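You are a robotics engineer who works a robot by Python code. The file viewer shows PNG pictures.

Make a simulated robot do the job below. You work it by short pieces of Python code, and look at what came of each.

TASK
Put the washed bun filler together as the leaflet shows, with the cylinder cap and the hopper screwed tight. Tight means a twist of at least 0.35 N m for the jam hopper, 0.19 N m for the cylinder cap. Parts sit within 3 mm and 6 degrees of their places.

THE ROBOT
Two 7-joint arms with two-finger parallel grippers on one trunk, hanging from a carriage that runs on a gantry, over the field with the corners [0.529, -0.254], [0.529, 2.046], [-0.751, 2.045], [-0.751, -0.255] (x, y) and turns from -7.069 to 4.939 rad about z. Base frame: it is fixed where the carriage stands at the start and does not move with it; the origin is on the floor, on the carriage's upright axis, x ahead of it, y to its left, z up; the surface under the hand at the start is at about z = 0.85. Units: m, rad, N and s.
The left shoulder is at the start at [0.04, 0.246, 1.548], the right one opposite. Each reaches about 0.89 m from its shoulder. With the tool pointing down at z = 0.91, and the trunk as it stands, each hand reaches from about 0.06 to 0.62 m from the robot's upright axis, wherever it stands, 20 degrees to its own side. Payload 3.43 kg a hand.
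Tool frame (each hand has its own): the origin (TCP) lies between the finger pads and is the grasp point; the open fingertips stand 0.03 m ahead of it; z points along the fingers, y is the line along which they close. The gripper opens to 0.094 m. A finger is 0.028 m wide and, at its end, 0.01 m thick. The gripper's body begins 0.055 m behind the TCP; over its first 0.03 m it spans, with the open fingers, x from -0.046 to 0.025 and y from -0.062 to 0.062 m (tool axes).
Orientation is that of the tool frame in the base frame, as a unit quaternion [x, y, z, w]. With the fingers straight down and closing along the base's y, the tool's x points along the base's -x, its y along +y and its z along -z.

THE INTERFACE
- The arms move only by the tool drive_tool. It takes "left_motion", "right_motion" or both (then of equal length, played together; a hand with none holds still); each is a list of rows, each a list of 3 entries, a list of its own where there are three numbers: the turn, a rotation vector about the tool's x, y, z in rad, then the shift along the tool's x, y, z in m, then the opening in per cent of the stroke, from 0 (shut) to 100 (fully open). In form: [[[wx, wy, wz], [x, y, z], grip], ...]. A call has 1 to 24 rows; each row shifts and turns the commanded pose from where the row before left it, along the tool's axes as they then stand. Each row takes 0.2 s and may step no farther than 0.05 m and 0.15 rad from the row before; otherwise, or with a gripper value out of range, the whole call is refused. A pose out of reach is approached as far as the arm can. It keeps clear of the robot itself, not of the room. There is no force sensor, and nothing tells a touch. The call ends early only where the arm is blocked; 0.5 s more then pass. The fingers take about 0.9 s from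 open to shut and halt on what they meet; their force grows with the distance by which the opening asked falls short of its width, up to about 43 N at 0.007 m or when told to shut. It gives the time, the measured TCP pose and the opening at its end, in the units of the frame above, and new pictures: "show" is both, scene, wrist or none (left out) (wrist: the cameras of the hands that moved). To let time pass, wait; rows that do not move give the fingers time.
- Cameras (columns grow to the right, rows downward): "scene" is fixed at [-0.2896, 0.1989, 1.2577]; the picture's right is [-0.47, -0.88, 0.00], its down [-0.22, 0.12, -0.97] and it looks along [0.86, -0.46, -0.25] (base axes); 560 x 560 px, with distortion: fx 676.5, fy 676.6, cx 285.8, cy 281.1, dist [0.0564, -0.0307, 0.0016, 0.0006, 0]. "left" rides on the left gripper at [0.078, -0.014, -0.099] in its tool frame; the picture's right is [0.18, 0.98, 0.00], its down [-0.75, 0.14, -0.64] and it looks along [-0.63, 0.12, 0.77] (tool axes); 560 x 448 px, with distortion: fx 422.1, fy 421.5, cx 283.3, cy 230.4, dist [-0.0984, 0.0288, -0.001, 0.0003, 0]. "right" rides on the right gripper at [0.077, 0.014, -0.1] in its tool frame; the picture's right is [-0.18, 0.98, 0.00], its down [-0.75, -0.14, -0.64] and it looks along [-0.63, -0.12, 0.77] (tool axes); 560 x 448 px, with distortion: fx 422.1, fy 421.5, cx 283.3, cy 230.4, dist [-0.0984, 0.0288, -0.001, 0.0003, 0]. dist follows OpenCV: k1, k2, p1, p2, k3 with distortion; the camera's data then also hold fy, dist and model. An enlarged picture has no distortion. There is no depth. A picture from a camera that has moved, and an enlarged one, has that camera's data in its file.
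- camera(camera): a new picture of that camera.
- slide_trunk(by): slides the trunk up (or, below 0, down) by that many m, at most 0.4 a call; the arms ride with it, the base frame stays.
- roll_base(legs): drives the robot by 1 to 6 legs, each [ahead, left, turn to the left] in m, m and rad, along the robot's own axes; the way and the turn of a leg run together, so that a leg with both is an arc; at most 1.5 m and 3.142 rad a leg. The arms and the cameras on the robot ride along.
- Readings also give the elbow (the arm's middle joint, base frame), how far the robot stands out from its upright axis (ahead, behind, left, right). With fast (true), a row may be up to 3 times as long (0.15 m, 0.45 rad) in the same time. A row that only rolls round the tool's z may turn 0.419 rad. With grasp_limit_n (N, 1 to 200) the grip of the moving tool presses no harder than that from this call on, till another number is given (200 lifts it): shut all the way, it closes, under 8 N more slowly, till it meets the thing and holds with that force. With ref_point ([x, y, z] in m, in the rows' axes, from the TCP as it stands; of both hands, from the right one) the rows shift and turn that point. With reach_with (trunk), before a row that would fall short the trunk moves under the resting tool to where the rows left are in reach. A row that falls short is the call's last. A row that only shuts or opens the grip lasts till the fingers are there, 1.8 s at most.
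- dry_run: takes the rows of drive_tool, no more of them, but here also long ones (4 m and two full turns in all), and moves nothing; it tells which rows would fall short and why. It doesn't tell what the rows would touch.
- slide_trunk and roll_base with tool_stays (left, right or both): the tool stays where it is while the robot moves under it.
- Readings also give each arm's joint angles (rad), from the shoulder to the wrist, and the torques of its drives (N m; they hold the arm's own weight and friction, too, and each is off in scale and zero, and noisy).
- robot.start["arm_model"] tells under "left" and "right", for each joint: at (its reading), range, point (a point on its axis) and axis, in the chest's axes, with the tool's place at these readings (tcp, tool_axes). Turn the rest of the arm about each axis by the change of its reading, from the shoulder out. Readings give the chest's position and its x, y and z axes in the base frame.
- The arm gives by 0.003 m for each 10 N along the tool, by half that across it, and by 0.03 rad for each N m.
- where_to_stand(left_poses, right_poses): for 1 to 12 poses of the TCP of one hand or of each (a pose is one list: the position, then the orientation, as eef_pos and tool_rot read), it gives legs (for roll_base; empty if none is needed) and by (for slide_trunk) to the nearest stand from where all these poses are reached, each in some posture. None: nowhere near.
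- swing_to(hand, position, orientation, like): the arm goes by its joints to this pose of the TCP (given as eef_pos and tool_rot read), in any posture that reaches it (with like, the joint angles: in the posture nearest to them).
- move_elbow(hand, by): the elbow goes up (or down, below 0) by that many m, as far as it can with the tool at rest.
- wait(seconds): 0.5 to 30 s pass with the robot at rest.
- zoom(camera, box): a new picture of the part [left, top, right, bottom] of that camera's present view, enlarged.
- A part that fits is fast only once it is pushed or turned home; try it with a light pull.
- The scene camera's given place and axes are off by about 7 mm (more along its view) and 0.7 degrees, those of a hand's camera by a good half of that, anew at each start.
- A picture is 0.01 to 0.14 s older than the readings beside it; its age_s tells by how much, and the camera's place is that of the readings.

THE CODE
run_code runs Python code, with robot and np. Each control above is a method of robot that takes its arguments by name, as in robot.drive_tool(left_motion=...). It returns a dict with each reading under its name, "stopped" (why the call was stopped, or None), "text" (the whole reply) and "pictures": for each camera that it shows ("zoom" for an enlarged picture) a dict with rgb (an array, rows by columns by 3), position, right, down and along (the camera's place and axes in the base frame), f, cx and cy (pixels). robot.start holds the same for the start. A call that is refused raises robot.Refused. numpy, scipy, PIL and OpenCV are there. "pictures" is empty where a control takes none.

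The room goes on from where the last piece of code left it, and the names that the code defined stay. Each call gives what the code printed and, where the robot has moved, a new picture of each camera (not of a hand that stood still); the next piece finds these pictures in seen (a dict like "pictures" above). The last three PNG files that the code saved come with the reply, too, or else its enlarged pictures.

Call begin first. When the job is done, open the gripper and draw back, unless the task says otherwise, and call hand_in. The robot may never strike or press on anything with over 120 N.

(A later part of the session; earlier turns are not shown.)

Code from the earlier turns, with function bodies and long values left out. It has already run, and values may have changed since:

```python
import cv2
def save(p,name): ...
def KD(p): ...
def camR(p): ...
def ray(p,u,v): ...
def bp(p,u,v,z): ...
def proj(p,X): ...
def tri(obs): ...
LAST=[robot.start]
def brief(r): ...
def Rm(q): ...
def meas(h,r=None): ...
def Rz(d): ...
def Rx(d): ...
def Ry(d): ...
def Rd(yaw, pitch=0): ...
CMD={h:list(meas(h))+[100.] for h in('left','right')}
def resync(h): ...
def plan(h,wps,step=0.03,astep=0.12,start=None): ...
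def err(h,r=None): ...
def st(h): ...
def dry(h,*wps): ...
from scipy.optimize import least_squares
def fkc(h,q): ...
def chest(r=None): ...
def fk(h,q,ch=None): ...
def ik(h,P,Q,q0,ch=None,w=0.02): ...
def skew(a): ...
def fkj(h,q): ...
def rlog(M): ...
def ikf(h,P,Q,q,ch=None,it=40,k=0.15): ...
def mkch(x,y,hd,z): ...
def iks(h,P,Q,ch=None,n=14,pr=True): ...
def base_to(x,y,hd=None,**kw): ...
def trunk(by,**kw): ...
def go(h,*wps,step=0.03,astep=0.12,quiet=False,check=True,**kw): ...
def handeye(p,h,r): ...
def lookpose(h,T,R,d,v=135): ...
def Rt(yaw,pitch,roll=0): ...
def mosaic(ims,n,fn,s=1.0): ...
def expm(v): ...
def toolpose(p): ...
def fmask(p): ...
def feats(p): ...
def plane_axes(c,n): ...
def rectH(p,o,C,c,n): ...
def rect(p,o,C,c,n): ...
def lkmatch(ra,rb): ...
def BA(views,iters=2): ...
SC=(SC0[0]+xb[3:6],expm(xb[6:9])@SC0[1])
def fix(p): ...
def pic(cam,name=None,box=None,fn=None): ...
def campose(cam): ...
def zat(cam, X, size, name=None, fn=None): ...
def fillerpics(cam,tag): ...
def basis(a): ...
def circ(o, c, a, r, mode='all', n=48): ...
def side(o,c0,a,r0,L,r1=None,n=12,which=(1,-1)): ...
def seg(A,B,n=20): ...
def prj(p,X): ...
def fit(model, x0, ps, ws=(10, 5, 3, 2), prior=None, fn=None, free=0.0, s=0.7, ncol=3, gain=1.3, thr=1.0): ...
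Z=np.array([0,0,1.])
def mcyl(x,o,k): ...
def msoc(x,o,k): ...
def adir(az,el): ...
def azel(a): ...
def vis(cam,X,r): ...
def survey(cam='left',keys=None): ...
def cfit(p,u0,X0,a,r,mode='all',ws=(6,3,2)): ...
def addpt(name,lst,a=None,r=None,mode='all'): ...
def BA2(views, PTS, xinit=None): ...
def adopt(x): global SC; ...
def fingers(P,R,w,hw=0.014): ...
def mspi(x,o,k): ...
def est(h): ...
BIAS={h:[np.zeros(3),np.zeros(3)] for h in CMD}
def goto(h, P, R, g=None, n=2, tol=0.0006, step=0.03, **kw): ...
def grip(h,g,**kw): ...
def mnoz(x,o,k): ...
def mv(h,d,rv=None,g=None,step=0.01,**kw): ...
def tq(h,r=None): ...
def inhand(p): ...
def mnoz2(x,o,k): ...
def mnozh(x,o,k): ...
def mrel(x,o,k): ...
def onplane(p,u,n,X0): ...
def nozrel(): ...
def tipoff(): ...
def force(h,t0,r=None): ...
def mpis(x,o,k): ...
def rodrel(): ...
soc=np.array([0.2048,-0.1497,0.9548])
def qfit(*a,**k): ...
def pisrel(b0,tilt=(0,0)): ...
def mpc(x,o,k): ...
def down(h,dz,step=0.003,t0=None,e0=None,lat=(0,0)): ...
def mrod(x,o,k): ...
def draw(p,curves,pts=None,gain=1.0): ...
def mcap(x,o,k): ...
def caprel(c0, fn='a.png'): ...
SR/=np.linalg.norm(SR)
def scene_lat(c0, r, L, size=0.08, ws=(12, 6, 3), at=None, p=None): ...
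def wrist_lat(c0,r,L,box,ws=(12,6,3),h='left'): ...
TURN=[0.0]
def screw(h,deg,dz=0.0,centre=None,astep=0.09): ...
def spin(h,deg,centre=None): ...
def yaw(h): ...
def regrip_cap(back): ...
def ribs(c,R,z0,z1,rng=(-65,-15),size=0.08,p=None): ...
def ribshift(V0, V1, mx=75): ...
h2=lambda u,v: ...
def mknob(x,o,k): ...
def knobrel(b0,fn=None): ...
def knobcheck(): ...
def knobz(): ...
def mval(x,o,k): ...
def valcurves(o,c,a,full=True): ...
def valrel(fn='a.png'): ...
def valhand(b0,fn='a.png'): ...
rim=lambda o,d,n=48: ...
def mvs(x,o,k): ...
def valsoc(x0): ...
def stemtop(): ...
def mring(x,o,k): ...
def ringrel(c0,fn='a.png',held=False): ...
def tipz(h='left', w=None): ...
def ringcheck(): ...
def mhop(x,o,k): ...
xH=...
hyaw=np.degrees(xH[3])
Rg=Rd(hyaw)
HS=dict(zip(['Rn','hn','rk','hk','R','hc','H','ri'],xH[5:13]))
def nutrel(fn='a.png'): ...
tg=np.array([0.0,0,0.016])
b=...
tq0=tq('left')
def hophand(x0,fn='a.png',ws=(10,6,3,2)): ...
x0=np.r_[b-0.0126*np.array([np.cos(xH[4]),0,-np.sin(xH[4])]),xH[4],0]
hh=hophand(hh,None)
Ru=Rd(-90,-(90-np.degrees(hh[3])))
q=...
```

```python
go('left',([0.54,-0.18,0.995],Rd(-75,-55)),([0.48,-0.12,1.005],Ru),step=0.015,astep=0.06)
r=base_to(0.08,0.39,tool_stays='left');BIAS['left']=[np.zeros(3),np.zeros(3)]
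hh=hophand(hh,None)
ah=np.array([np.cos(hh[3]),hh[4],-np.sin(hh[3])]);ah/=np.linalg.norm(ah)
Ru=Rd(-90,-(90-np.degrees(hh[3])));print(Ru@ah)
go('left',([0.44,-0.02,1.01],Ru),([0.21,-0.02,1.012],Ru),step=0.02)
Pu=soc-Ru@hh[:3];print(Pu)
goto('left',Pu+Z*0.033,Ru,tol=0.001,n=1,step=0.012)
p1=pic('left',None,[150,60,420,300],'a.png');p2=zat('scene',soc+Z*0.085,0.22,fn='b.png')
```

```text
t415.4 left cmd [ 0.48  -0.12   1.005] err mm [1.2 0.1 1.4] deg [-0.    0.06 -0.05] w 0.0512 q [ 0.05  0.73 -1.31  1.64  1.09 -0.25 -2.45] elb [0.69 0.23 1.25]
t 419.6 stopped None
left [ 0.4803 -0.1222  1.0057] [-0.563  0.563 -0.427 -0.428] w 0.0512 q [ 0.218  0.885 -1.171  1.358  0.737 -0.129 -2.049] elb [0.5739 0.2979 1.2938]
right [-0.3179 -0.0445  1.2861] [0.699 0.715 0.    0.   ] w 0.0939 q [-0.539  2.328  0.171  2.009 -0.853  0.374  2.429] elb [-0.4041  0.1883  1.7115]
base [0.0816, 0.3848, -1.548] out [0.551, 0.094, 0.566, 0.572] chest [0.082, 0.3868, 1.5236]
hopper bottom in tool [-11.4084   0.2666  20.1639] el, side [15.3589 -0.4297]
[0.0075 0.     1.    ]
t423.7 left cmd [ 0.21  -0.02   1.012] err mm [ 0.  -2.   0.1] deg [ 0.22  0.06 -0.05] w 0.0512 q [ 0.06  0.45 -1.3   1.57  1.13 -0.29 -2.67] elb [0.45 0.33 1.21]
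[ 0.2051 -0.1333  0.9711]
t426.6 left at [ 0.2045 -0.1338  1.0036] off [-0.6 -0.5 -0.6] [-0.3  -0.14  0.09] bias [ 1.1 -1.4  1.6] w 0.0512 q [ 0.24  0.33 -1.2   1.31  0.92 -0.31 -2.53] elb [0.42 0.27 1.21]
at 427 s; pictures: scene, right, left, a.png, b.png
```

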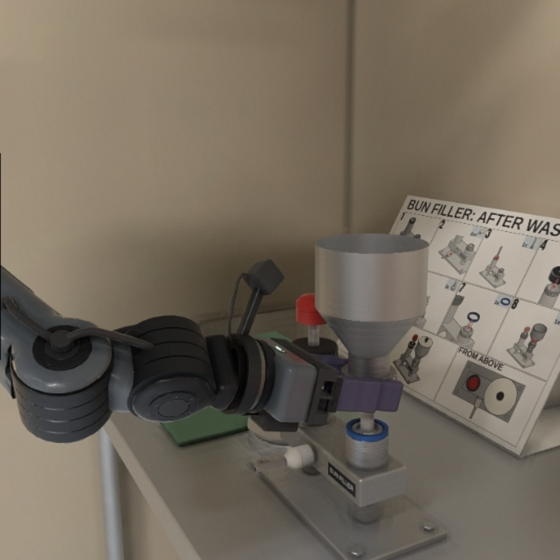

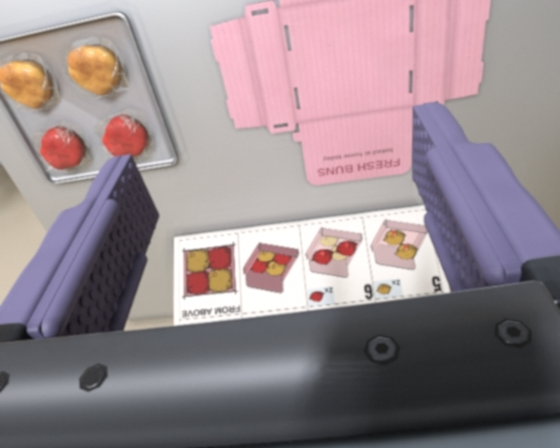

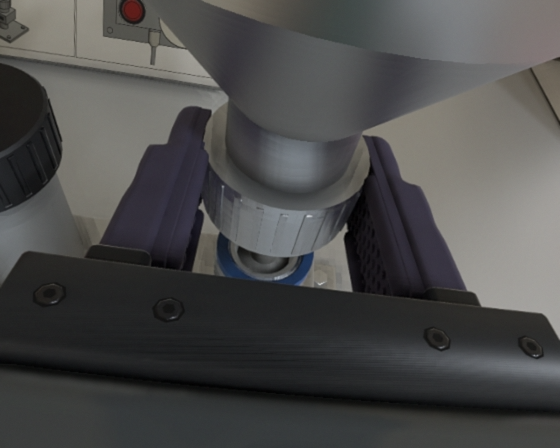

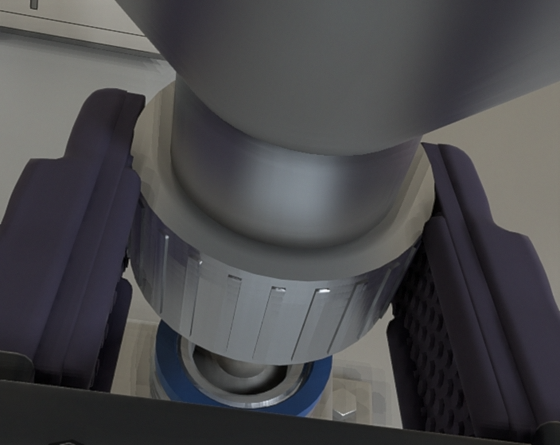

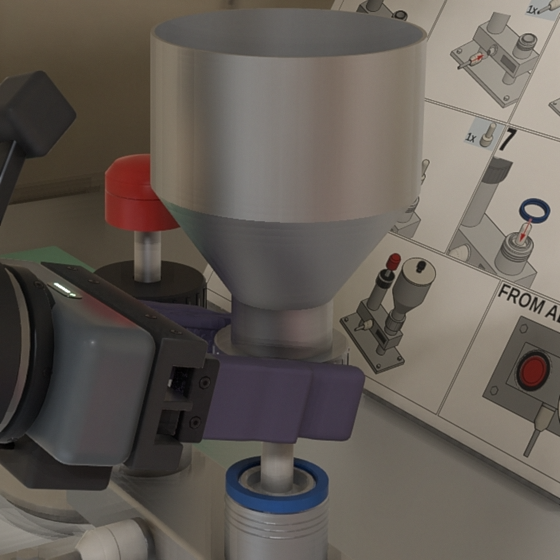

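```python
rt=soc+Z*0.001  # ring top centre
def mhs(x,o,k):
    c=x[:3];a=np.array([x[3],x[4],1.]);a/=np.linalg.norm(a);Rn,hn,rk,hk,R,hc,H=[HS[k_] for k_ in('Rn','hn','rk','hk','R','hc','H')]
    if k==0: return [circ(o,c,a,Rn,(-50,50),n=50),circ(o,c+a*hn,a,Rn,(-50,50),n=50),circ(o,c+a*hk,a,rk,(-55,55)),side(o,c+a*hk,a,rk,hc-hk,R,n=16),circ(o,c+a*hc,a,R,(-40,40),n=60)]+RINGW(o)
    return [circ(o,c+a*H,a,R,(100,260)),circ(o,c+a*H,a,R,(-75,75)),side(o,c+a*hc,a,R,H-hc),side(o,c+a*hk,a,rk,hc-hk,R),side(o,c+a*(hn+0.007),a,rk,0.011,n=6),circ(o,rt-Z*0.005,Z,0.0207,(-75,75))]
def hopsoc(rng=((40,100),(260,320)),x0=None):
    global RINGW
    RINGW=lambda o:[circ(o,rt-Z*0.005,Z,0.0207,r_,n=30) for r_ in rng]
    P,R=est('left');c=P+R@hh[:3];a=R@ah
    p1=pic('left',None,[110,0,470,290]);p2=zat('scene',(soc+c+Z*0.15)/2,0.21)
    x=fit(mhs,np.r_[c,a[:2]],[p1,p2],ws=(8,5,3,2),fn='a.png',s=1.2,ncol=2,free=0.001,prior=[.003]*3+[.02,.02],gain=1.3)
    print('rel',(x[:3]-soc)*1000,'tilt deg',np.degrees(x[3:5]),'from tool',(c-soc)*1000);return x
x=hopsoc(((50,88),(272,310)))
```

```text
fit [ 0.2057 -0.1505  0.9895  0.0046 -0.0016] med res mm 0.086 ('shifts', [[-1.5, -0.2, -3.1], [0.2, -0.8, -1.0]])
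rel [ 0.9238 -0.7867 34.7403] tilt deg [ 0.2604 -0.0939] from tool [-0.5127 -0.6098 32.5293]
at 427 s; pictures: a.png
```

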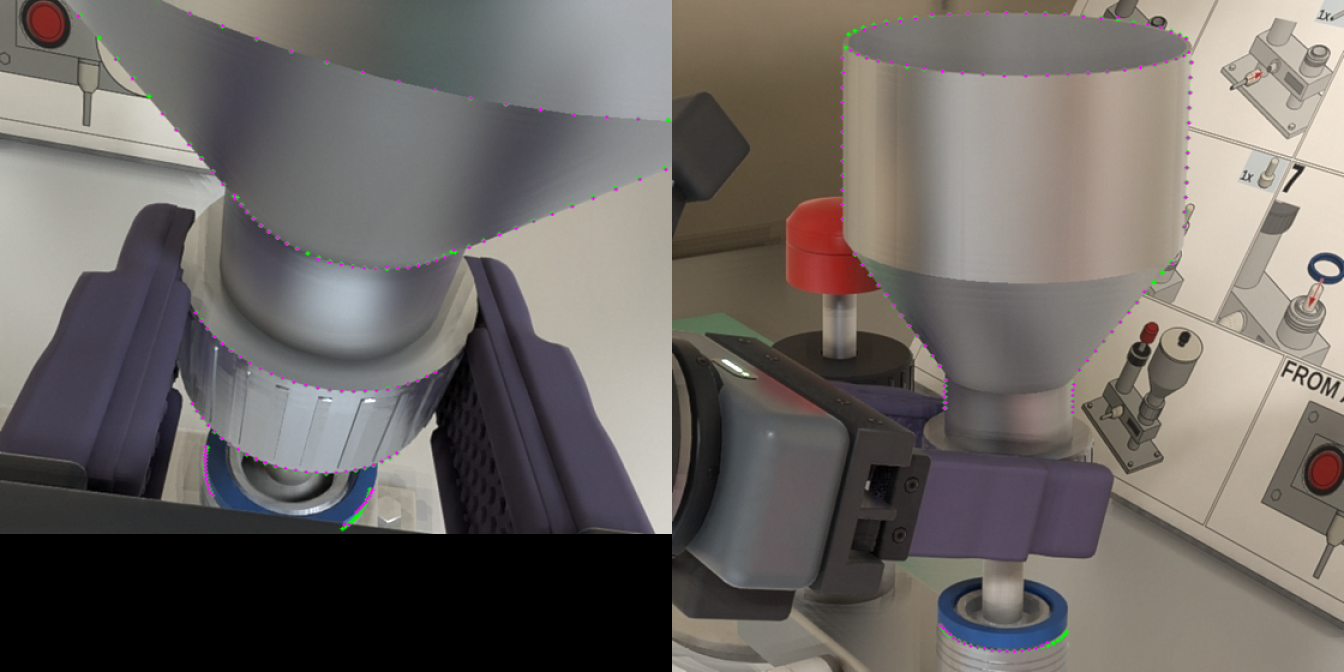

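```python
mv('left',[-0.0007,0.0008,-0.022],step=0.004)
def mhs(x,o,k):
    c=x[:3];a=np.array([x[3],x[4],1.]);a/=np.linalg.norm(a);Rn,hn,rk,hk,R,hc,H=[HS[k_] for k_ in('Rn','hn','rk','hk','R','hc','H')]
    if k==0: return [circ(o,c,a,Rn,(-50,50),n=50),circ(o,c+a*hn,a,Rn,(-50,50),n=50),circ(o,c+a*hk,a,rk,(-55,55)),side(o,c+a*hk,a,rk,hc-hk,R,n=16),circ(o,c+a*hc,a,R,(-40,40),n=60)]+RINGW(o)
    return [circ(o,c+a*H,a,R,(100,260)),circ(o,c+a*H,a,R,(-75,75)),side(o,c+a*hc,a,R,H-hc),side(o,c+a*hk,a,rk,hc-hk,R),side(o,c+a*(hn+0.007),a,rk,0.011,n=6)]
def hopsoc():
    P,R=est('left');c=P+R@hh[:3];a=R@ah
    global RINGW
    RINGW=lambda o:[]
    p2=zat('scene',(soc+c+Z*0.15)/2,0.19)
    x=qfit(lambda x,o,k:mhs(x,o,1),np.r_[c,a[:2]],[p2],ws=(8,5,3,2),prior=[.001]*3+[.005,.005])
    d=soc-SC[0];u=np.cross(d,Z);u/=np.linalg.norm(u)
    print('scene: lateral %.2f tilt %.2f height %.1f'%((x[:3]-soc)@u*1000,np.degrees(x[3:5]@u[:2]),(x[2]-soc[2])*1000),u)
    # wrist: ring and cap as references for the hand's place
    p1=pic('left',None,[190,205,370,300]);m=lambda y,o,k:[circ(o,rt+y-Z*0.005,Z,0.0207,(-50,50),n=60),circ(o,rt+y,Z,0.0207,(-50,50),n=60)]
    y=qfit(m,[0,0,0],[p1],ws=(14,8,4,2),prior=[.002,.002,.0005]);print('wrist: nut from ring',(c-soc-y)*1000,'tool only',(c-soc)*1000)
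    mosaic([draw(p1,m(y,p1['position'],0),gain=1.6),draw(p2,mhs(x,p2['position'],1),gain=1.3)],2,'a.png',1.2)
hopsoc()
```

```text
t428.3 left cmd [ 0.2033 -0.1311  0.9805] err mm [ 0.7 -0.7  0.3] deg [-0.14 -0.06  0.13] w 0.0512 q [ 0.23  0.29 -1.2   1.2   0.91 -0.26 -2.48] elb [0.4  0.27 1.2 ]
scene: lateral -0.08 tilt -0.01 height 11.2 [-0.5738 -0.819   0.    ]
wrist: nut from ring [-1.3954  0.0507  9.9698] tool only [-0.7908  0.8998  9.8416]
at 428 s; pictures: scene, left, a.png
```

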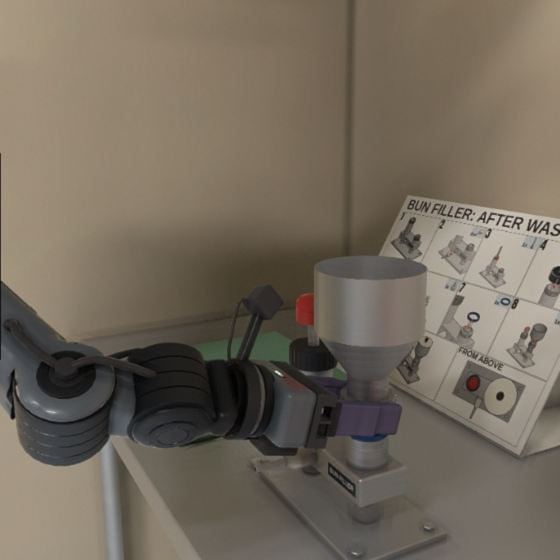

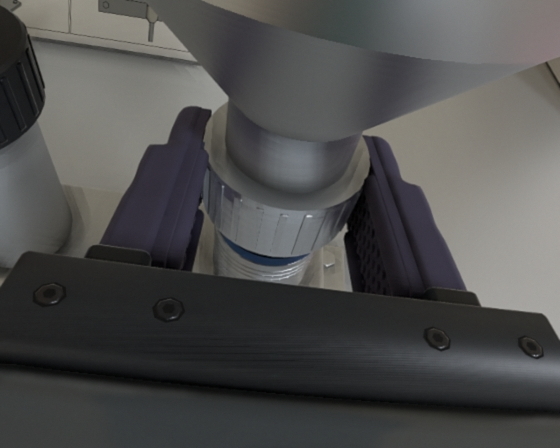

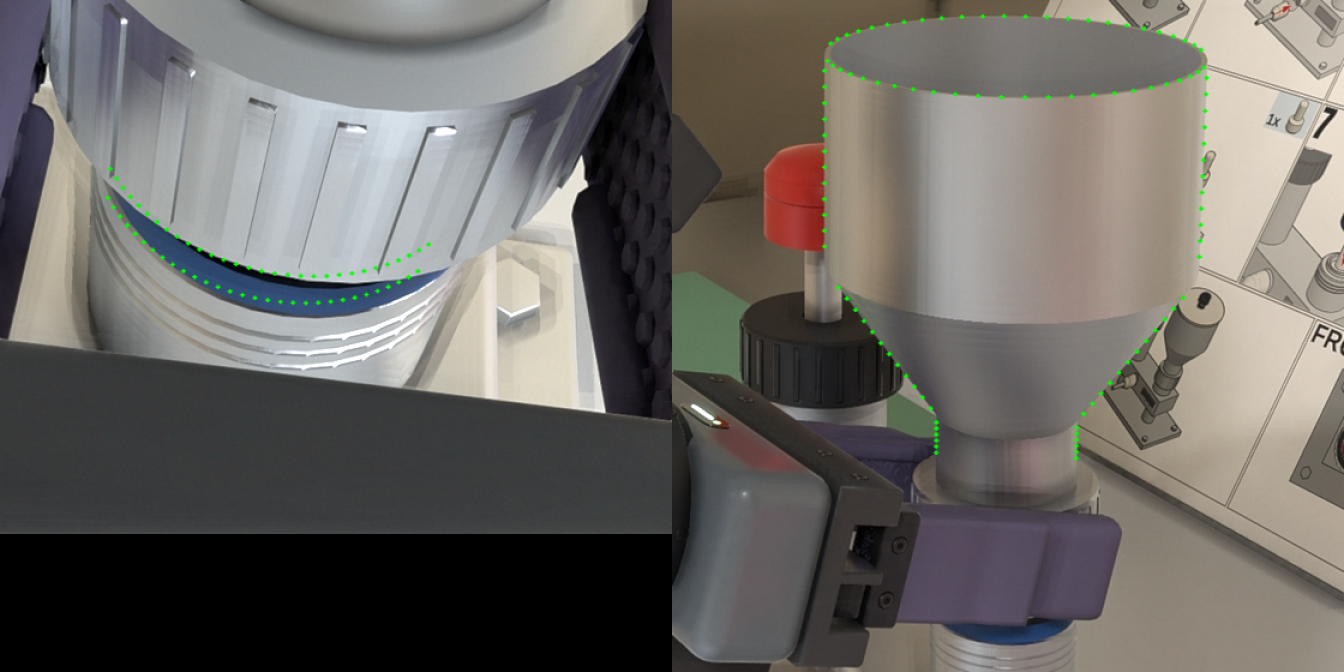

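```python
def bluefit(hgt):
    P,R=est('left');c=P+R@hh[:3];p1=pic('left',None,[190,205,370,300]);g=p1['rgb'].astype(float)
    m=((g[...,2]>g[...,0]*1.6+8)&(g[...,2]>g[...,1]*1.15)).astype(np.uint8);m=cv2.morphologyEx(m,cv2.MORPH_OPEN,np.ones((3,3)))
    n,lab,st_,_=cv2.connectedComponentsWithStats(m);k=1+np.argmax(st_[1:,4]);m=lab==k
    us=np.where(m.any(0))[0][3:-3];vs=np.array([np.where(m[:,u])[0].max()+0.5 for u in us])
    z=c[2]-hgt+0.001-0.005;X=np.array([bp(p1,u,v,z) for u,v in zip(us,vs)])
    s=least_squares(lambda y:(np.hypot(X[:,0]-y[0],X[:,1]-y[1])-0.0207)/0.0002,soc[:2],loss='cauchy',x_scale=1e-3)
    print('nut from ring (wrist)',(c[:2]-s.x)*1000,'rms',np.std(s.fun)*0.2,len(us))
    save({'rgb':draw(p1,[circ(p1['position'],np.r_[s.x,z],Z,0.0207,(-80,80),n=80)],gain=1.6)},'a.png');return c[:2]-s.x
d=bluefit(0.0112)
```

```text
nut from ring (wrist) [ 0.1666 -0.2307] rms 0.08274286165548746 251
at 428 s; pictures: a.png
```

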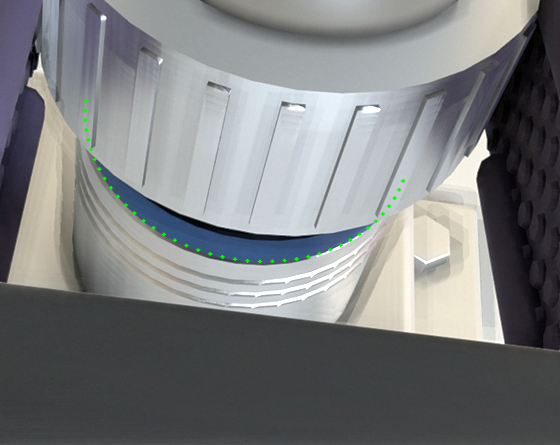

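```python
def hopscene(fn=None):
    P,R=est('left');c=P+R@hh[:3];a=R@ah
    p2=zat('scene',c+Z*0.09,0.16)
    x=qfit(lambda x,o,k:mhs(x,o,1),np.r_[c,a[:2]],[p2],ws=(10,5,3,2),prior=[.001]*3+[.005,.005],fn=fn,ncol=1,s=1)
    d=soc-SC[0];u=np.cross(d,Z);u/=np.linalg.norm(u)
    print('    scene: lateral %.2f tilt %.2f height %.1f'%((x[:3]-soc)@u*1000,np.degrees(x[3:5]@u[:2]),(x[2]-soc[2])*1000));return x
t0p=tq('left');e0=est('left')[0]-CMD['left'][0]
for dz in[0.004,0.004]+[0.0025]*10:
    lag,F=down('left',dz,0.00125,t0p,e0);x=hopscene()
    if lag[2]>2.2: break
pic('left',None,[150,100,420,300],'a.png');print(tq('left'))
```

```text
z 0.9775 xy [ 0.2044 -0.1324] lag [ 0.2 -0.1  0.6] F [-0.5 -0.1  0.4] w 0.0512
    scene: lateral -0.64 tilt -0.06 height 7.7
z 0.9731 xy [ 0.2045 -0.133 ] lag [ 0.3 -0.7  0.2] F [ 0.1 -0.   0.3] w 0.0512
    scene: lateral 0.37 tilt -0.07 height 2.6
z 0.9702 xy [ 0.2037 -0.1321] lag [-0.5  0.2 -0.2] F [-0.1  0.9  0.8] w 0.0512
    scene: lateral -0.28 tilt 0.03 height -0.2
z 0.9679 xy [ 0.2047 -0.133 ] lag [ 0.5 -0.7 -0. ] F [-0.4  0.8  0.4] w 0.0512
    scene: lateral -0.87 tilt -0.01 height -2.7
z 0.9659 xy [ 0.2032 -0.1317] lag [-1.   0.6  0.5] F [0.3 2.1 0.7] w 0.0512
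    scene: lateral -0.69 tilt -0.01 height -4.9
z 0.9636 xy [ 0.2036 -0.1323] lag [-0.6  0.   0.7] F [0.4 0.1 0. ] w 0.0512
    scene: lateral 0.05 tilt 0.01 height -6.9
z 0.9605 xy [ 0.2038 -0.133 ] lag [-0.5 -0.7  0.1] F [1.  1.6 0.4] w 0.0512
    scene: lateral -0.22 tilt -0.00 height -9.8
z 0.9586 xy [ 0.2035 -0.133 ] lag [-0.7 -0.7  0.7] F [-0.1  0.1 -0.5] w 0.0512
    scene: lateral 0.22 tilt 0.11 height -12.3
z 0.9586 xy [ 0.2035 -0.1331] lag [-0.7 -0.8  3.2] F [-0.5 -1.4 -5.6] w 0.0512
    scene: lateral 0.19 tilt 0.13 height -12.4
[ 7.19 -0.28  2.3   5.12  1.23  0.97  0.23]
at 435 s; pictures: scene, left, a.png
```

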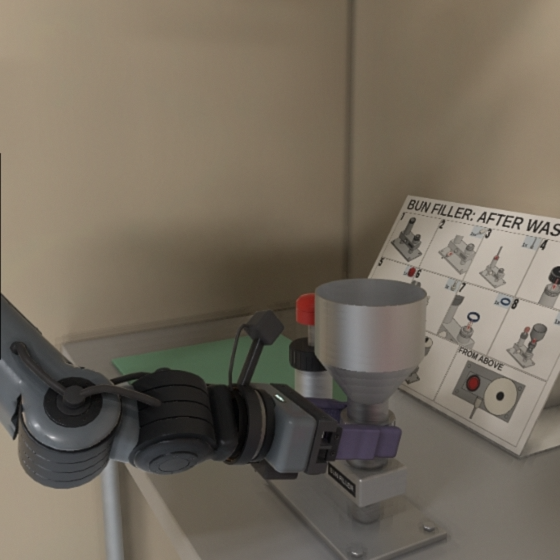

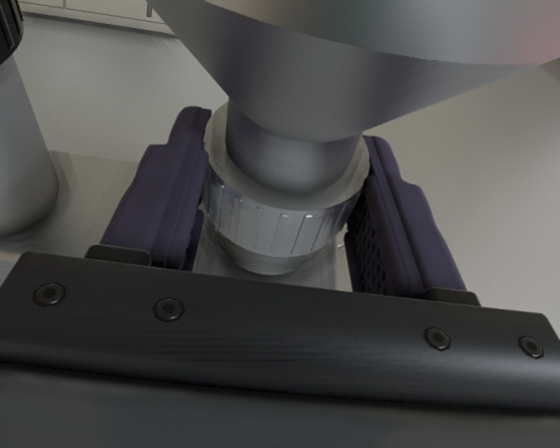

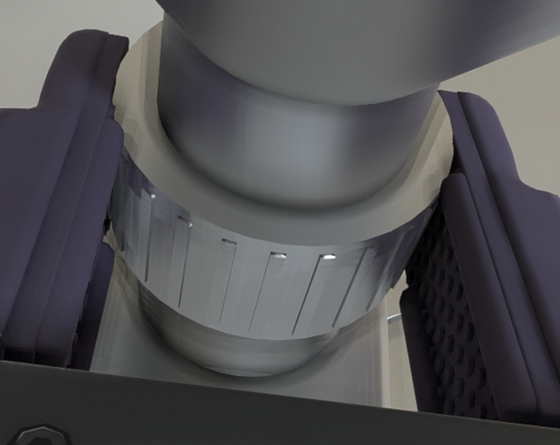

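```python
mv('left',[0,0,0.001],quiet=True)
cen=CMD['left'][0]+CMD['left'][1]@hh[:3];TURN[0]=0
for i in range(4):
    screw('left',5,0.00005,centre=cen,astep=0.03);x=hopscene()
lag=est('left')[0]-CMD['left'][0]-e0;print(lag)
mv('left',[0,0,0.0015],quiet=True)
grip('left',62);grip('left',75)
x=hopscene()
R_=CMD['left'][1];back=-R_[:,2].copy()
mv('left',back*0.03,step=0.006)
p2=zat('scene',soc+Z*0.06,0.19,fn='a.png')
```

```text
turn    5 z 0.9573 e [ 0.6 -2.   1.3] ang [-0.23 -0.16  0.24] t7 0.16 q7 -2.41 w 0.0512
    scene: lateral 0.15 tilt 0.16 height -12.4
turn   10 z 0.9581 e [ 0.2 -1.5  2.1] ang [-0.25 -0.11  0.19] t7 0.11 q7 -2.39 w 0.0512
    scene: lateral 0.21 tilt 0.13 height -12.5
turn   15 z 0.9581 e [ 0.8 -1.5  2.2] ang [-0.26 -0.05  0.38] t7 0.13 q7 -2.36 w 0.0512
    scene: lateral 0.14 tilt 0.15 height -12.4
turn   20 z 0.9584 e [ 0.8 -2.4  2.5] ang [-0.3   0.03  0.26] t7 0.13 q7 -2.34 w 0.0512
    scene: lateral 0.10 tilt 0.17 height -12.5
[-0.0002 -0.0012  0.0022]
grip 0.0577 None
grip 0.0701 None
    scene: lateral 0.18 tilt 0.15 height -12.5
t442.9 left cmd [ 0.2188 -0.105   0.9652] err mm [-0.3 -0.3 -0.5] deg [-0.14 -0.04  0.14] w 0.0701 q [ 0.26  0.52 -1.3   1.28  0.68 -0.03 -2.37] elb [0.47 0.27 1.23]
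at 443 s; pictures: scene, left, a.png
```

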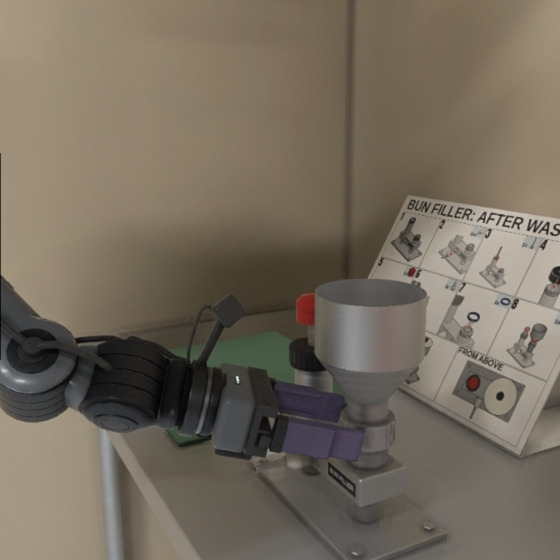

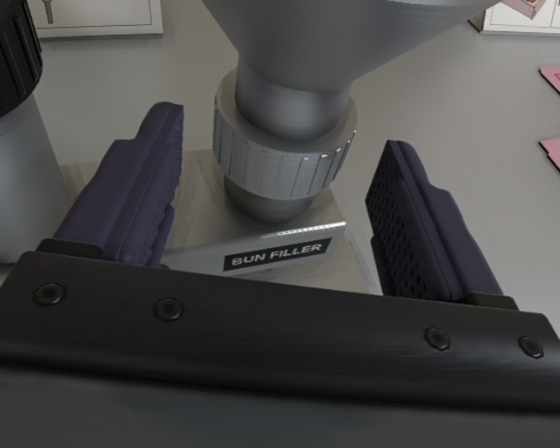

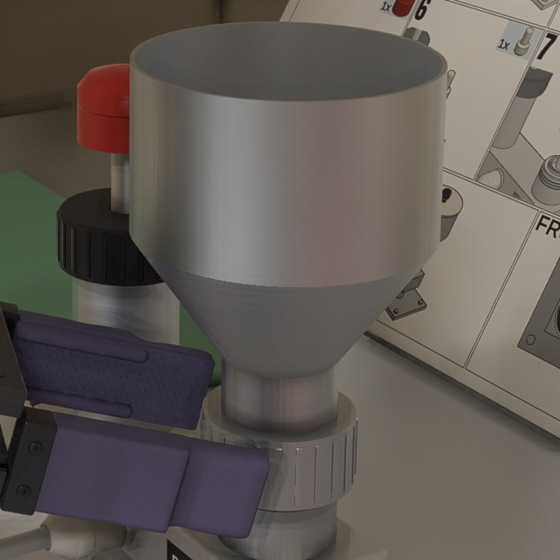

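```python
go('left',([0.23,-0.03,0.99],None),([0.23,-0.005,1.06],Rd(-90,-65)),step=0.02)
trunk(0.09)
go('left',([0.23,-0.02,1.17],Rd(-90,-30),60),([0.22,-0.05,1.165],Rd(-90,-5)),([0.205,-0.15,1.15],Rd(-90,0)))
base_to(0.10,0.33,tool_stays='left');BIAS['left']=[np.zeros(3),np.zeros(3)]
q=LAST[0]['left_joint angles']
for yw in(-90,-30,30,90,150,210,240):
    q,e,m_,pts=ikf('left',[0.205,-0.15,1.10],Rd(yw),q,it=100,k=0.02);print(yw,np.round(q,2),round(e,4),round(m_,2),pts[3])
```

```text
t445.1 left cmd [ 0.23  -0.005  1.06 ] err mm [ 0.4 -2.   1. ] deg [0.07 0.06 0.25] w 0.0701 q [ 0.05  0.6  -1.28  1.9   1.12 -0.55 -2.81] elb [0.49 0.33 1.23]
t 446.7 stopped None
left [ 0.2304 -0.0065  1.1494] [ 0.597 -0.596  0.38   0.38 ] w 0.0701 q [ 0.058  0.604 -1.293  1.902  1.131 -0.553 -2.803] elb [0.4968 0.3312 1.318 ]
right [-0.3174 -0.0453  1.3747] [0.699 0.715 0.    0.   ] w 0.0939 q [-0.541  2.328  0.171  2.009 -0.852  0.372  2.429] elb [-0.4     0.1885  1.7978]
base [0.0818, 0.3847, -1.548] out [0.477, 0.094, 0.486, 0.572] chest [0.082, 0.3871, 1.6142]
t450.0 left cmd [ 0.205 -0.15   1.15 ] err mm [-1.3  0.2  1.7] deg [-0.08 -0.08  0.16] w 0.0563 q [ 0.37 -0.11 -0.18  1.35 -0.23 -1.74 -2.72] elb [0.29 0.2  1.31]
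t 451.9 stopped None
left [ 0.2033 -0.15    1.1522] [ 0.708 -0.706  0.002  0.001] w 0.0563 q [ 0.216 -0.11  -0.243  1.557 -0.25  -1.798 -2.656] elb [0.3035 0.1972 1.295 ]
right [-0.3012 -0.0998  1.3769] [0.699 0.715 0.    0.   ] w 0.0939 q [-0.541  2.328  0.171  2.007 -0.852  0.374  2.429] elb [-0.387   0.1324  1.7987]
base [0.0978, 0.3289, -1.549] out [0.587, 0.094, 0.309, 0.571] chest [0.0995, 0.3316, 1.6137]
-90 [ 0.24 -0.1  -0.19  1.39 -0.57 -1.66 -2.39] 0.0 0.31 [0.3108 0.1863 1.294 ]
-30 [ 0.21 -0.07 -0.31  1.43 -0.06 -1.66 -1.75] 0.0 0.33 [0.3142 0.1956 1.2906]
30 [ 0.23 -0.07 -0.41  1.41  0.37 -1.66 -1.03] 0.0 0.34 [0.3141 0.1915 1.2919]
90 [ 0.25 -0.07 -0.45  1.39  0.6  -1.66 -0.16] 0.0 0.33 [0.3117 0.1853 1.2943]
150 [ 0.26 -0.07 -0.47  1.37  0.67 -1.66  0.83] 0.0 0.33 [0.3105 0.1828 1.2952]
210 [ 0.26 -0.07 -0.47  1.37  0.7  -1.66  1.85] 0.0 0.33 [0.31   0.1817 1.2957]
240 [ 0.27 -0.08 -0.48  1.36  0.75 -1.66  2.33] 0.0 0.32 [0.3088 0.1795 1.2967]
at 452 s; pictures: scene, right, left
```

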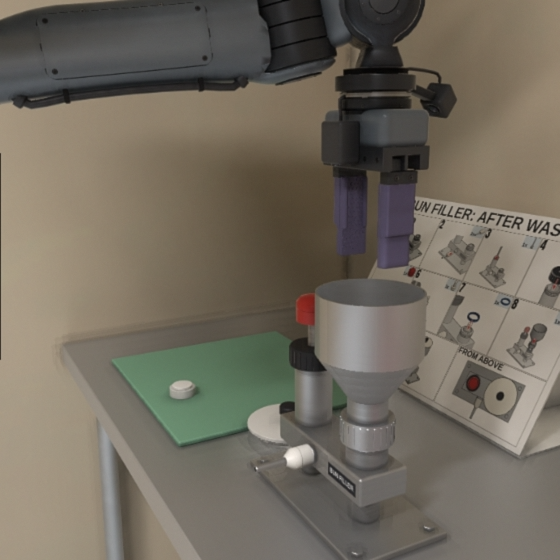

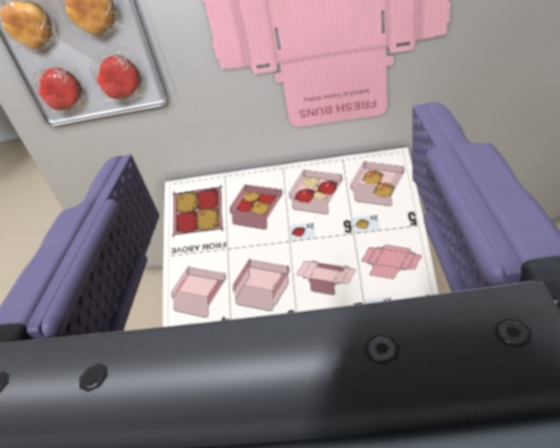

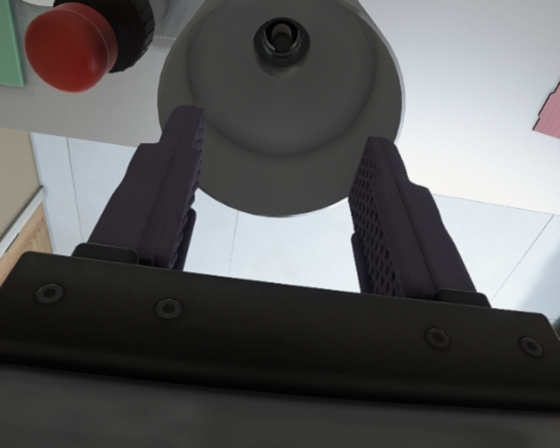

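```python
htop=np.r_[soc[:2],1.0927]
goto('left',htop+Z*0.008,Rd(-90),tol=0.001,n=1,step=0.01)
spin('left',310)
def rimrel(z=None,fn='a.png'):
    p=pic('left',None,[100,20,470,290]);P,R=p['tool'];z=z or htop[2]
    m=lambda x,o,k:[circ(o,x[:3],Z,0.052,(-62,62),n=100)]
    x=qfit(m,np.r_[soc[:2],z],[p],ws=(10,6,3,2),prior=[.003,.003,.001],fn=fn,s=1,ncol=1,gain=1.4);b=R.T@(x-P);print('rim centre in tool',b*1000,'world',x);return b
b=rimrel()
```

```text
t454.2 left at [ 0.2064 -0.1493  1.0996] off [ 1.6  0.4 -1.1] [ 0.31  0.   -0.17] bias [-0.8 -0.1  0.9] w 0.0563 q [ 0.22 -0.08 -0.25  1.42 -0.26 -1.66 -2.64] elb [0.31 0.19 1.29]
t458.8 left cmd [ 0.2056 -0.1496  1.0998] err mm [-0.5 -1.  -0.3] deg [ 0.06  0.07 -0.01] w 0.0563 q [ 0.35 -0.13 -0.53  1.22  1.25 -1.65  1.53] elb [0.29 0.15 1.31]
rim centre in tool [-1.5861  0.8006  6.6062] world [ 0.2054 -0.1496  1.0927]
at 459 s; pictures: scene, left, a.png
```

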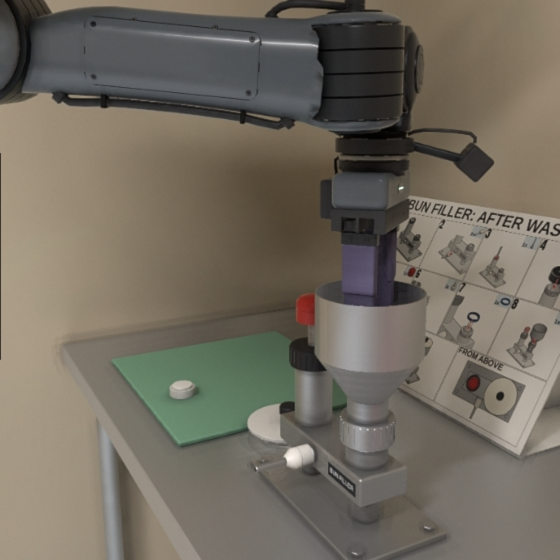

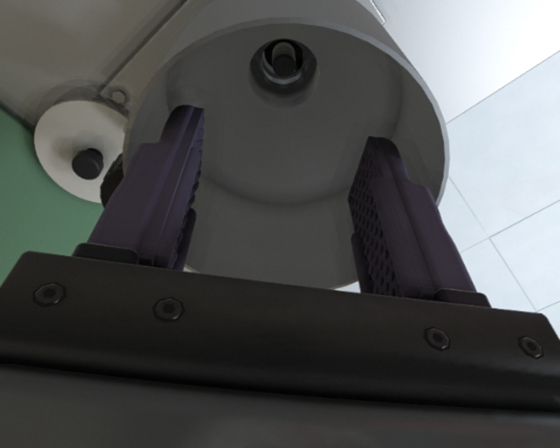

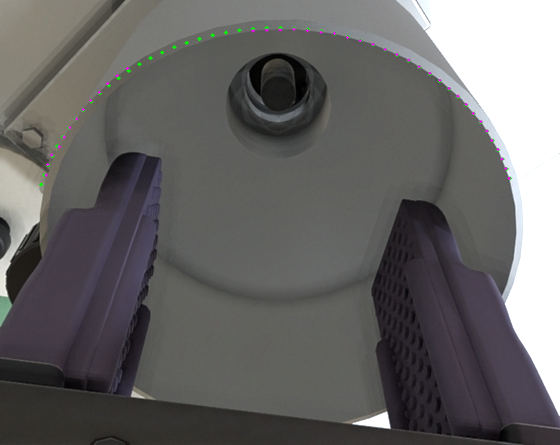

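```python
def rimrel(z=None,fn='a.png'):
    p=pic('left',None,[100,10,470,290]);P,R=p['tool'];z=z or htop[2]
    m=lambda x,o,k:[circ(o,x[:3],Z,x[3],(-62,62),n=100)]+[circ(o,x[:3],Z,0.052,r_,n=12) for r_ in((135,145),(215,225))]
    x=qfit(m,np.r_[soc[:2],z,0.0503],[p],ws=(6,4,3,2),prior=[.003,.003,.0007,0.0004],fn=fn,s=1,ncol=1,gain=1.4);b=R.T@(x[:3]-P);print('rim centre in tool',b*1000,'world',x);return b
b=rimrel()
mv('left',CMD['left'][1]@[b[0]*0.7,b[1]*0.7,-0.001],quiet=True)
b=rimrel()
print(tq('left'))
for g in(76,80,84,88,92):
    grip('left',g,grasp_limit_n=30);print('   asked',g*0.094/100,tq('left'))
    if g*0.094/100-LAST[0]['left_gripper_width']>0.004: break
b=rimrel()
```

```text
rim centre in tool [-1.5095  1.9193  9.2828] world [ 0.2046 -0.1488  1.0901  0.0513]
rim centre in tool [-2.0372 -0.6273 10.9976] world [ 0.2062 -0.1469  1.0899  0.0532]
[10.14 -4.94  0.19  7.6   0.01  0.16  0.05]
grip 0.0712 None
   asked 0.07144 [10.02 -5.18  0.52  7.79  0.05  0.02  0.09]
grip 0.0748 None
   asked 0.07519999999999999 [ 9.79 -5.81 -0.21  7.33  0.06 -0.29  0.13]
grip 0.0762 None
   asked 0.07896 [10.44 -5.67  0.06  7.4  -0.12 -0.06  0.05]
grip 0.0777 None
   asked 0.08272 [ 9.96 -6.1  -0.76  7.32 -0.16 -0.61  0.07]
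rim centre in tool [1.7983 0.2375 8.7748] world [ 0.2042 -0.1489  1.0918  0.0507]
at 466 s; pictures: scene, left, a.png
```

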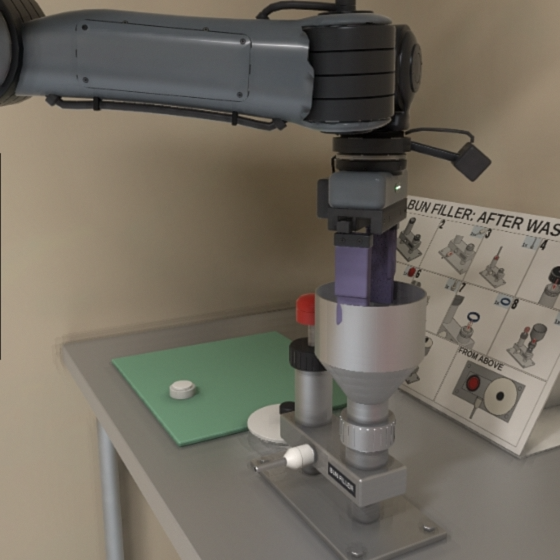

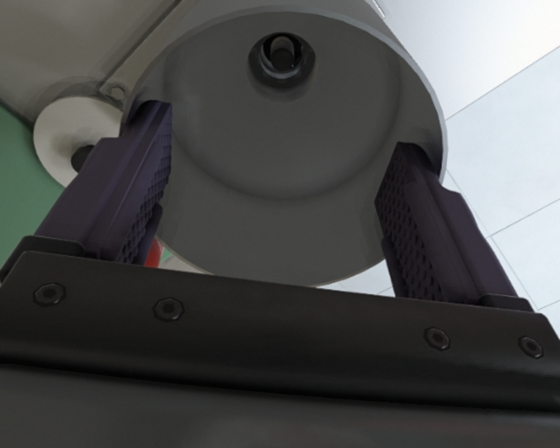

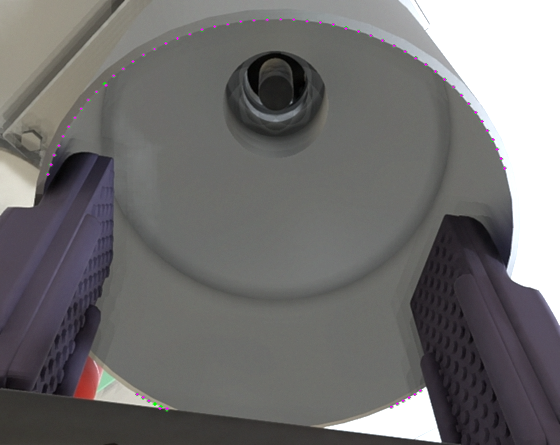

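```python
pa=zat('scene',htop-Z*0.02,0.13)
grip('left',70)
pb=zat('scene',htop-Z*0.02,0.13)
mosaic([pa['rgb'],pb['rgb']],2,'b.png')
b=rimrel()
```

```text
grip 0.0656 None
rim centre in tool [ 1.3819 -0.1282  8.8664] world [ 0.2043 -0.1489  1.0917  0.0508]
at 468 s; pictures: scene, left, b.png, a.png
```

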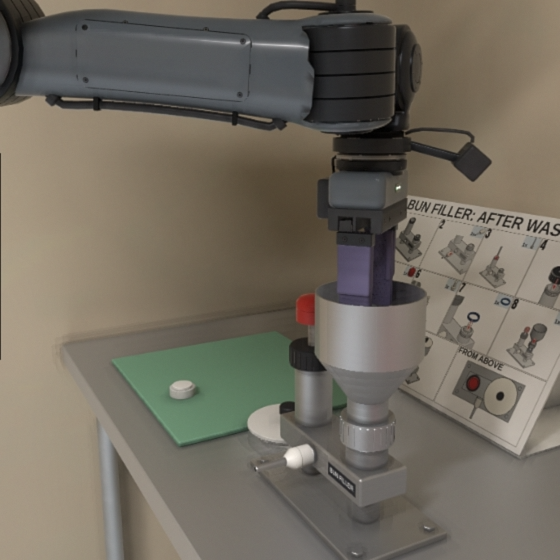

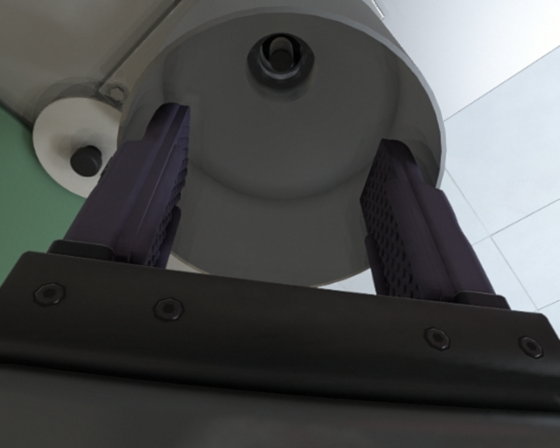

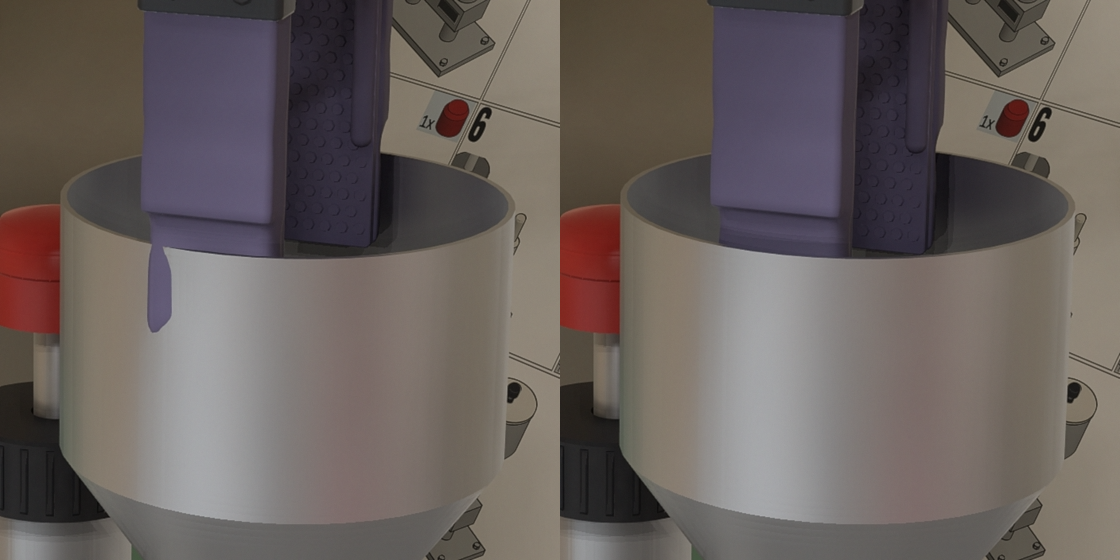

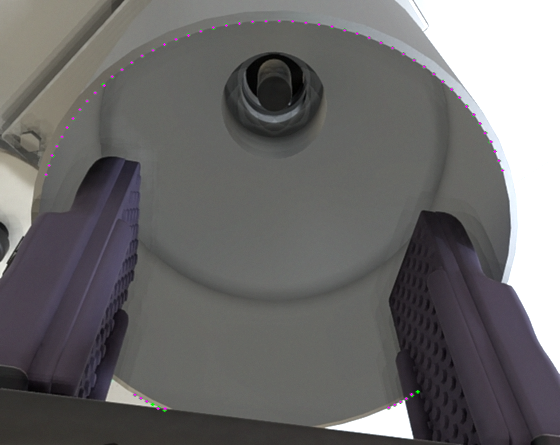

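```python
mv('left',CMD['left'][1]@[0.0012,0,0.0],quiet=True)
b=rimrel(fn=None)
grip('left',78);grip('left',83.5)
NZ_=[0.9423]
def nutz():
    p=zat('scene',np.r_[soc[:2],0.952],0.08)
    m=lambda x,o,k:[circ(o,np.r_[soc[:2],x[0]]+SR*x[1],Z,0.0264,(-70,70),n=60),circ(o,np.r_[soc[:2],x[0]+0.0252]+SR*x[1],Z,0.0264,(-70,70),n=60)]
    x=qfit(m,[NZ_[0],0],[p],ws=(6,3,2),prior=[.002,.001]);NZ_[0]=x[0];return x,p,draw(p,m(x,p['position'],0))
x,p,im=nutz();print(x)
V0,_=ribs(soc,0.0266,x[0]+0.005,x[0]+0.02,(-45,45),p=p)
for i in range(6):
    e,a,t=screw('left',5 if i<3 else 20,0.00004 if i<3 else 0.00017)
    x,p,im=nutz();V1,_=ribs(soc,0.0266,x[0]+0.005,x[0]+0.02,(-45,45),p=p);print('     nut z',x,'turned (mod 15)',ribshift(V0,V1));V0=V1
    if t[6]<-0.3: break
mosaic([im,zat('scene',htop-Z*0.02,0.13)['rgb']],2,'a.png')
```

```text
rim centre in tool [-0.0736 -0.5674  8.9491] world [ 0.2051 -0.1487  1.0916  0.0508]
grip 0.0728 None
grip 0.0769 None
[0.9431 0.0003]
turn   25 z 1.1002 e [-0.4 -1.3 -0.6] ang [-0.07 -0.11  0.17] t7 -0.03 q7 1.53 w 0.0768
     nut z [0.9431 0.0003] turned (mod 15) (np.float64(4.5), np.float64(0.9408071846609755))
turn   30 z 1.1002 e [ 0.2 -1.4 -0.6] ang [ 0.02 -0.15  0.29] t7 -0.02 q7 1.49 w 0.0768
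     nut z [0.943  0.0003] turned (mod 15) (np.float64(5.0), np.float64(0.9590132064946654))
turn   35 z 1.1005 e [ 0.  -1.1 -0.2] ang [ 0.03 -0.12  0.13] t7 0.10 q7 1.43 w 0.0768
     nut z [0.943  0.0003] turned (mod 15) (np.float64(4.9), np.float64(0.9506263241086111))
turn   55 z 1.1006 e [ 0.9 -1.2  0.1] ang [-0.06 -0.03  0.11] t7 0.07 q7 1.23 w 0.0769
     nut z [0.9428 0.0003] turned (mod 15) (np.float64(5.1000000000000005), np.float64(0.9191182071275805))
turn   75 z 1.1007 e [-0.2 -1.1  0.4] ang [-0.2   0.05  0.21] t7 -0.11 q7 1.01 w 0.0773
     nut z [0.9426 0.0003] turned (mod 15) (np.float64(4.4), np.float64(0.9700155280995223))
turn   95 z 1.1006 e [-0.4 -1.6  0.4] ang [-0.37  0.11  0.05] t7 0.01 q7 0.80 w 0.0773
     nut z [0.9425 0.0003] turned (mod 15) (np.float64(5.2), np.float64(0.9310294977778107))
at 475 s; pictures: scene, left, a.png
```

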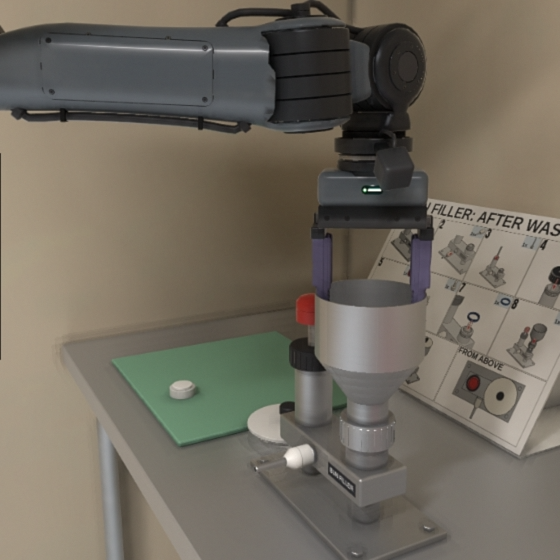

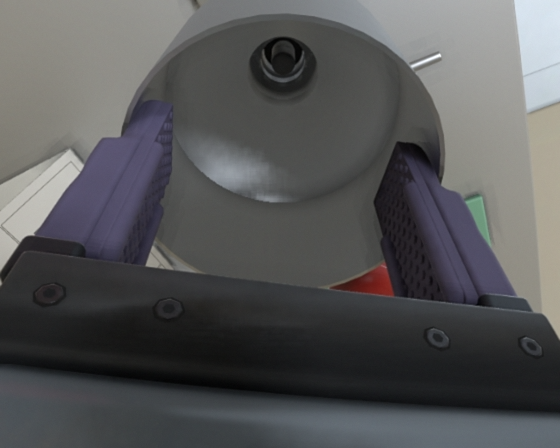

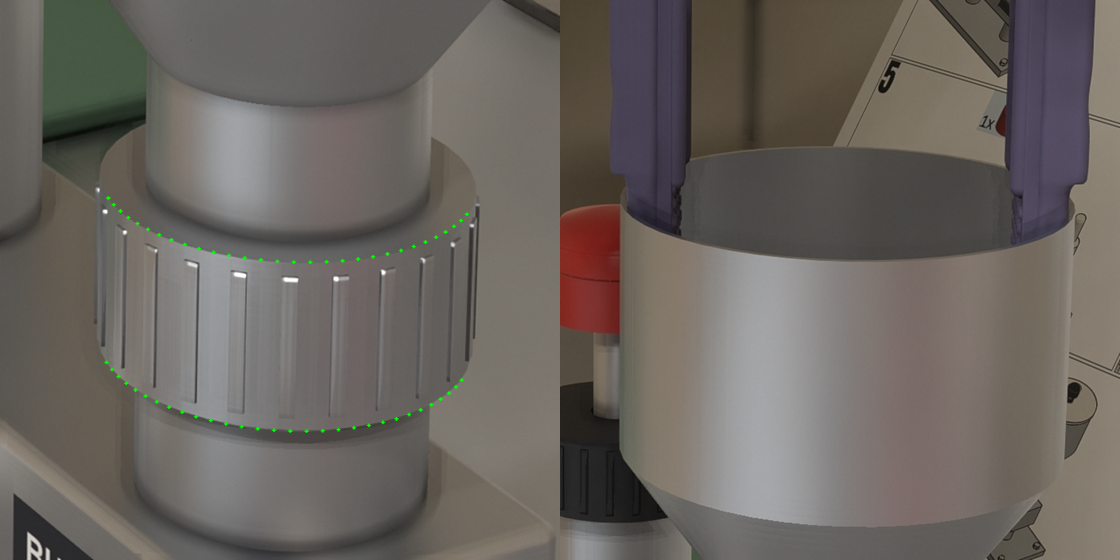

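```python
def hopturn(n,deg=20):
    global V0
    for i in range(n):
        if LAST[0]['left_joint angles'][6]-np.radians(deg)<-2.85: print('wrist range');return 'range'
        e,a,t=screw('left',deg,0.003*deg/360)
        x,p,im=nutz();V1,_=ribs(soc,0.0266,x[0]+0.005,x[0]+0.02,(-45,45),p=p);s,c=ribshift(V0,V1);V0=V1
        slip=(deg-s+7.5)%15-7.5;print('     nut z %.4f lat %.1f slip %.1f'%(x[0],x[1]*1000,slip))
        if t[6]<-0.25 or abs(slip)>2.5: return 'tight?'
print(hopturn(14))
```

```text
turn  115 z 1.1001 e [-0.9 -1.3  0.1] ang [-0.45  0.15  0.14] t7 -0.03 q7 0.58 w 0.0773
     nut z 0.9423 lat 0.3 slip 0.3
turn  135 z 1.1000 e [-1.5 -1.3  0.1] ang [-0.39  0.    0.11] t7 0.00 q7 0.36 w 0.0773
     nut z 0.9421 lat 0.3 slip -0.2
turn  155 z 1.1002 e [-0.9 -0.8  0.5] ang [-0.36  0.09  0.15] t7 -0.04 q7 0.14 w 0.0774
     nut z 0.9420 lat 0.3 slip 0.2
turn  175 z 1.0998 e [-0.4 -0.5  0.3] ang [-0.35  0.24  0.18] t7 0.02 q7 -0.09 w 0.0774
     nut z 0.9418 lat 0.3 slip -0.1
turn  195 z 1.0998 e [-1.1  0.1  0.5] ang [-0.39  0.2  -0.23] t7 0.00 q7 -0.32 w 0.0773
     nut z 0.9416 lat 0.3 slip -0.8
turn  215 z 1.0992 e [-0.5 -0.4  0. ] ang [-0.22  0.23 -0.02] t7 0.05 q7 -0.54 w 0.0773
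     nut z 0.9415 lat 0.3 slip 0.4
turn  235 z 1.0998 e [-0.5 -0.2  0.8] ang [-0.37  0.41  0.02] t7 0.04 q7 -0.76 w 0.0773
     nut z 0.9413 lat 0.3 slip -0.1
turn  255 z 1.0992 e [-0.3 -0.4  0.4] ang [-0.27  0.11  0.16] t7 0.02 q7 -0.97 w 0.0773
     nut z 0.9411 lat 0.3 slip 0.2
turn  275 z 1.0995 e [-0.  -1.2  0.8] ang [-0.24  0.26  0.09] t7 0.02 q7 -1.19 w 0.0774
     nut z 0.9410 lat 0.3 slip -0.1
turn  295 z 1.0993 e [-0.6 -0.5  0.7] ang [-0.34  0.21  0.03] t7 0.02 q7 -1.39 w 0.0773
     nut z 0.9408 lat 0.3 slip -0.1
turn  315 z 1.0994 e [-0.6 -0.5  1.1] ang [-0.11  0.23 -0.27] t7 -0.05 q7 -1.59 w 0.0773
     nut z 0.9406 lat 0.3 slip -0.2
turn  335 z 1.0989 e [-0.5 -1.   0.7] ang [-0.06  0.22 -0.09] t7 0.07 q7 -1.90 w 0.0773
     nut z 0.9405 lat 0.3 slip 0.2
turn  355 z 1.0996 e [-0.9 -0.2  1.6] ang [-0.41  0.13 -0.21] t7 -0.08 q7 -2.24 w 0.0774
     nut z 0.9403 lat 0.3 slip -0.4
turn  375 z 1.0997 e [ 0.3 -1.4  1.8] ang [-0.05  0.03 -0.11] t7 -0.05 q7 -2.61 w 0.0774
     nut z 0.9401 lat 0.3 slip 0.1
None
at 490 s; pictures: scene, left, 1454_zoom.png, 1458_zoom.png, 1462_zoom.png
```

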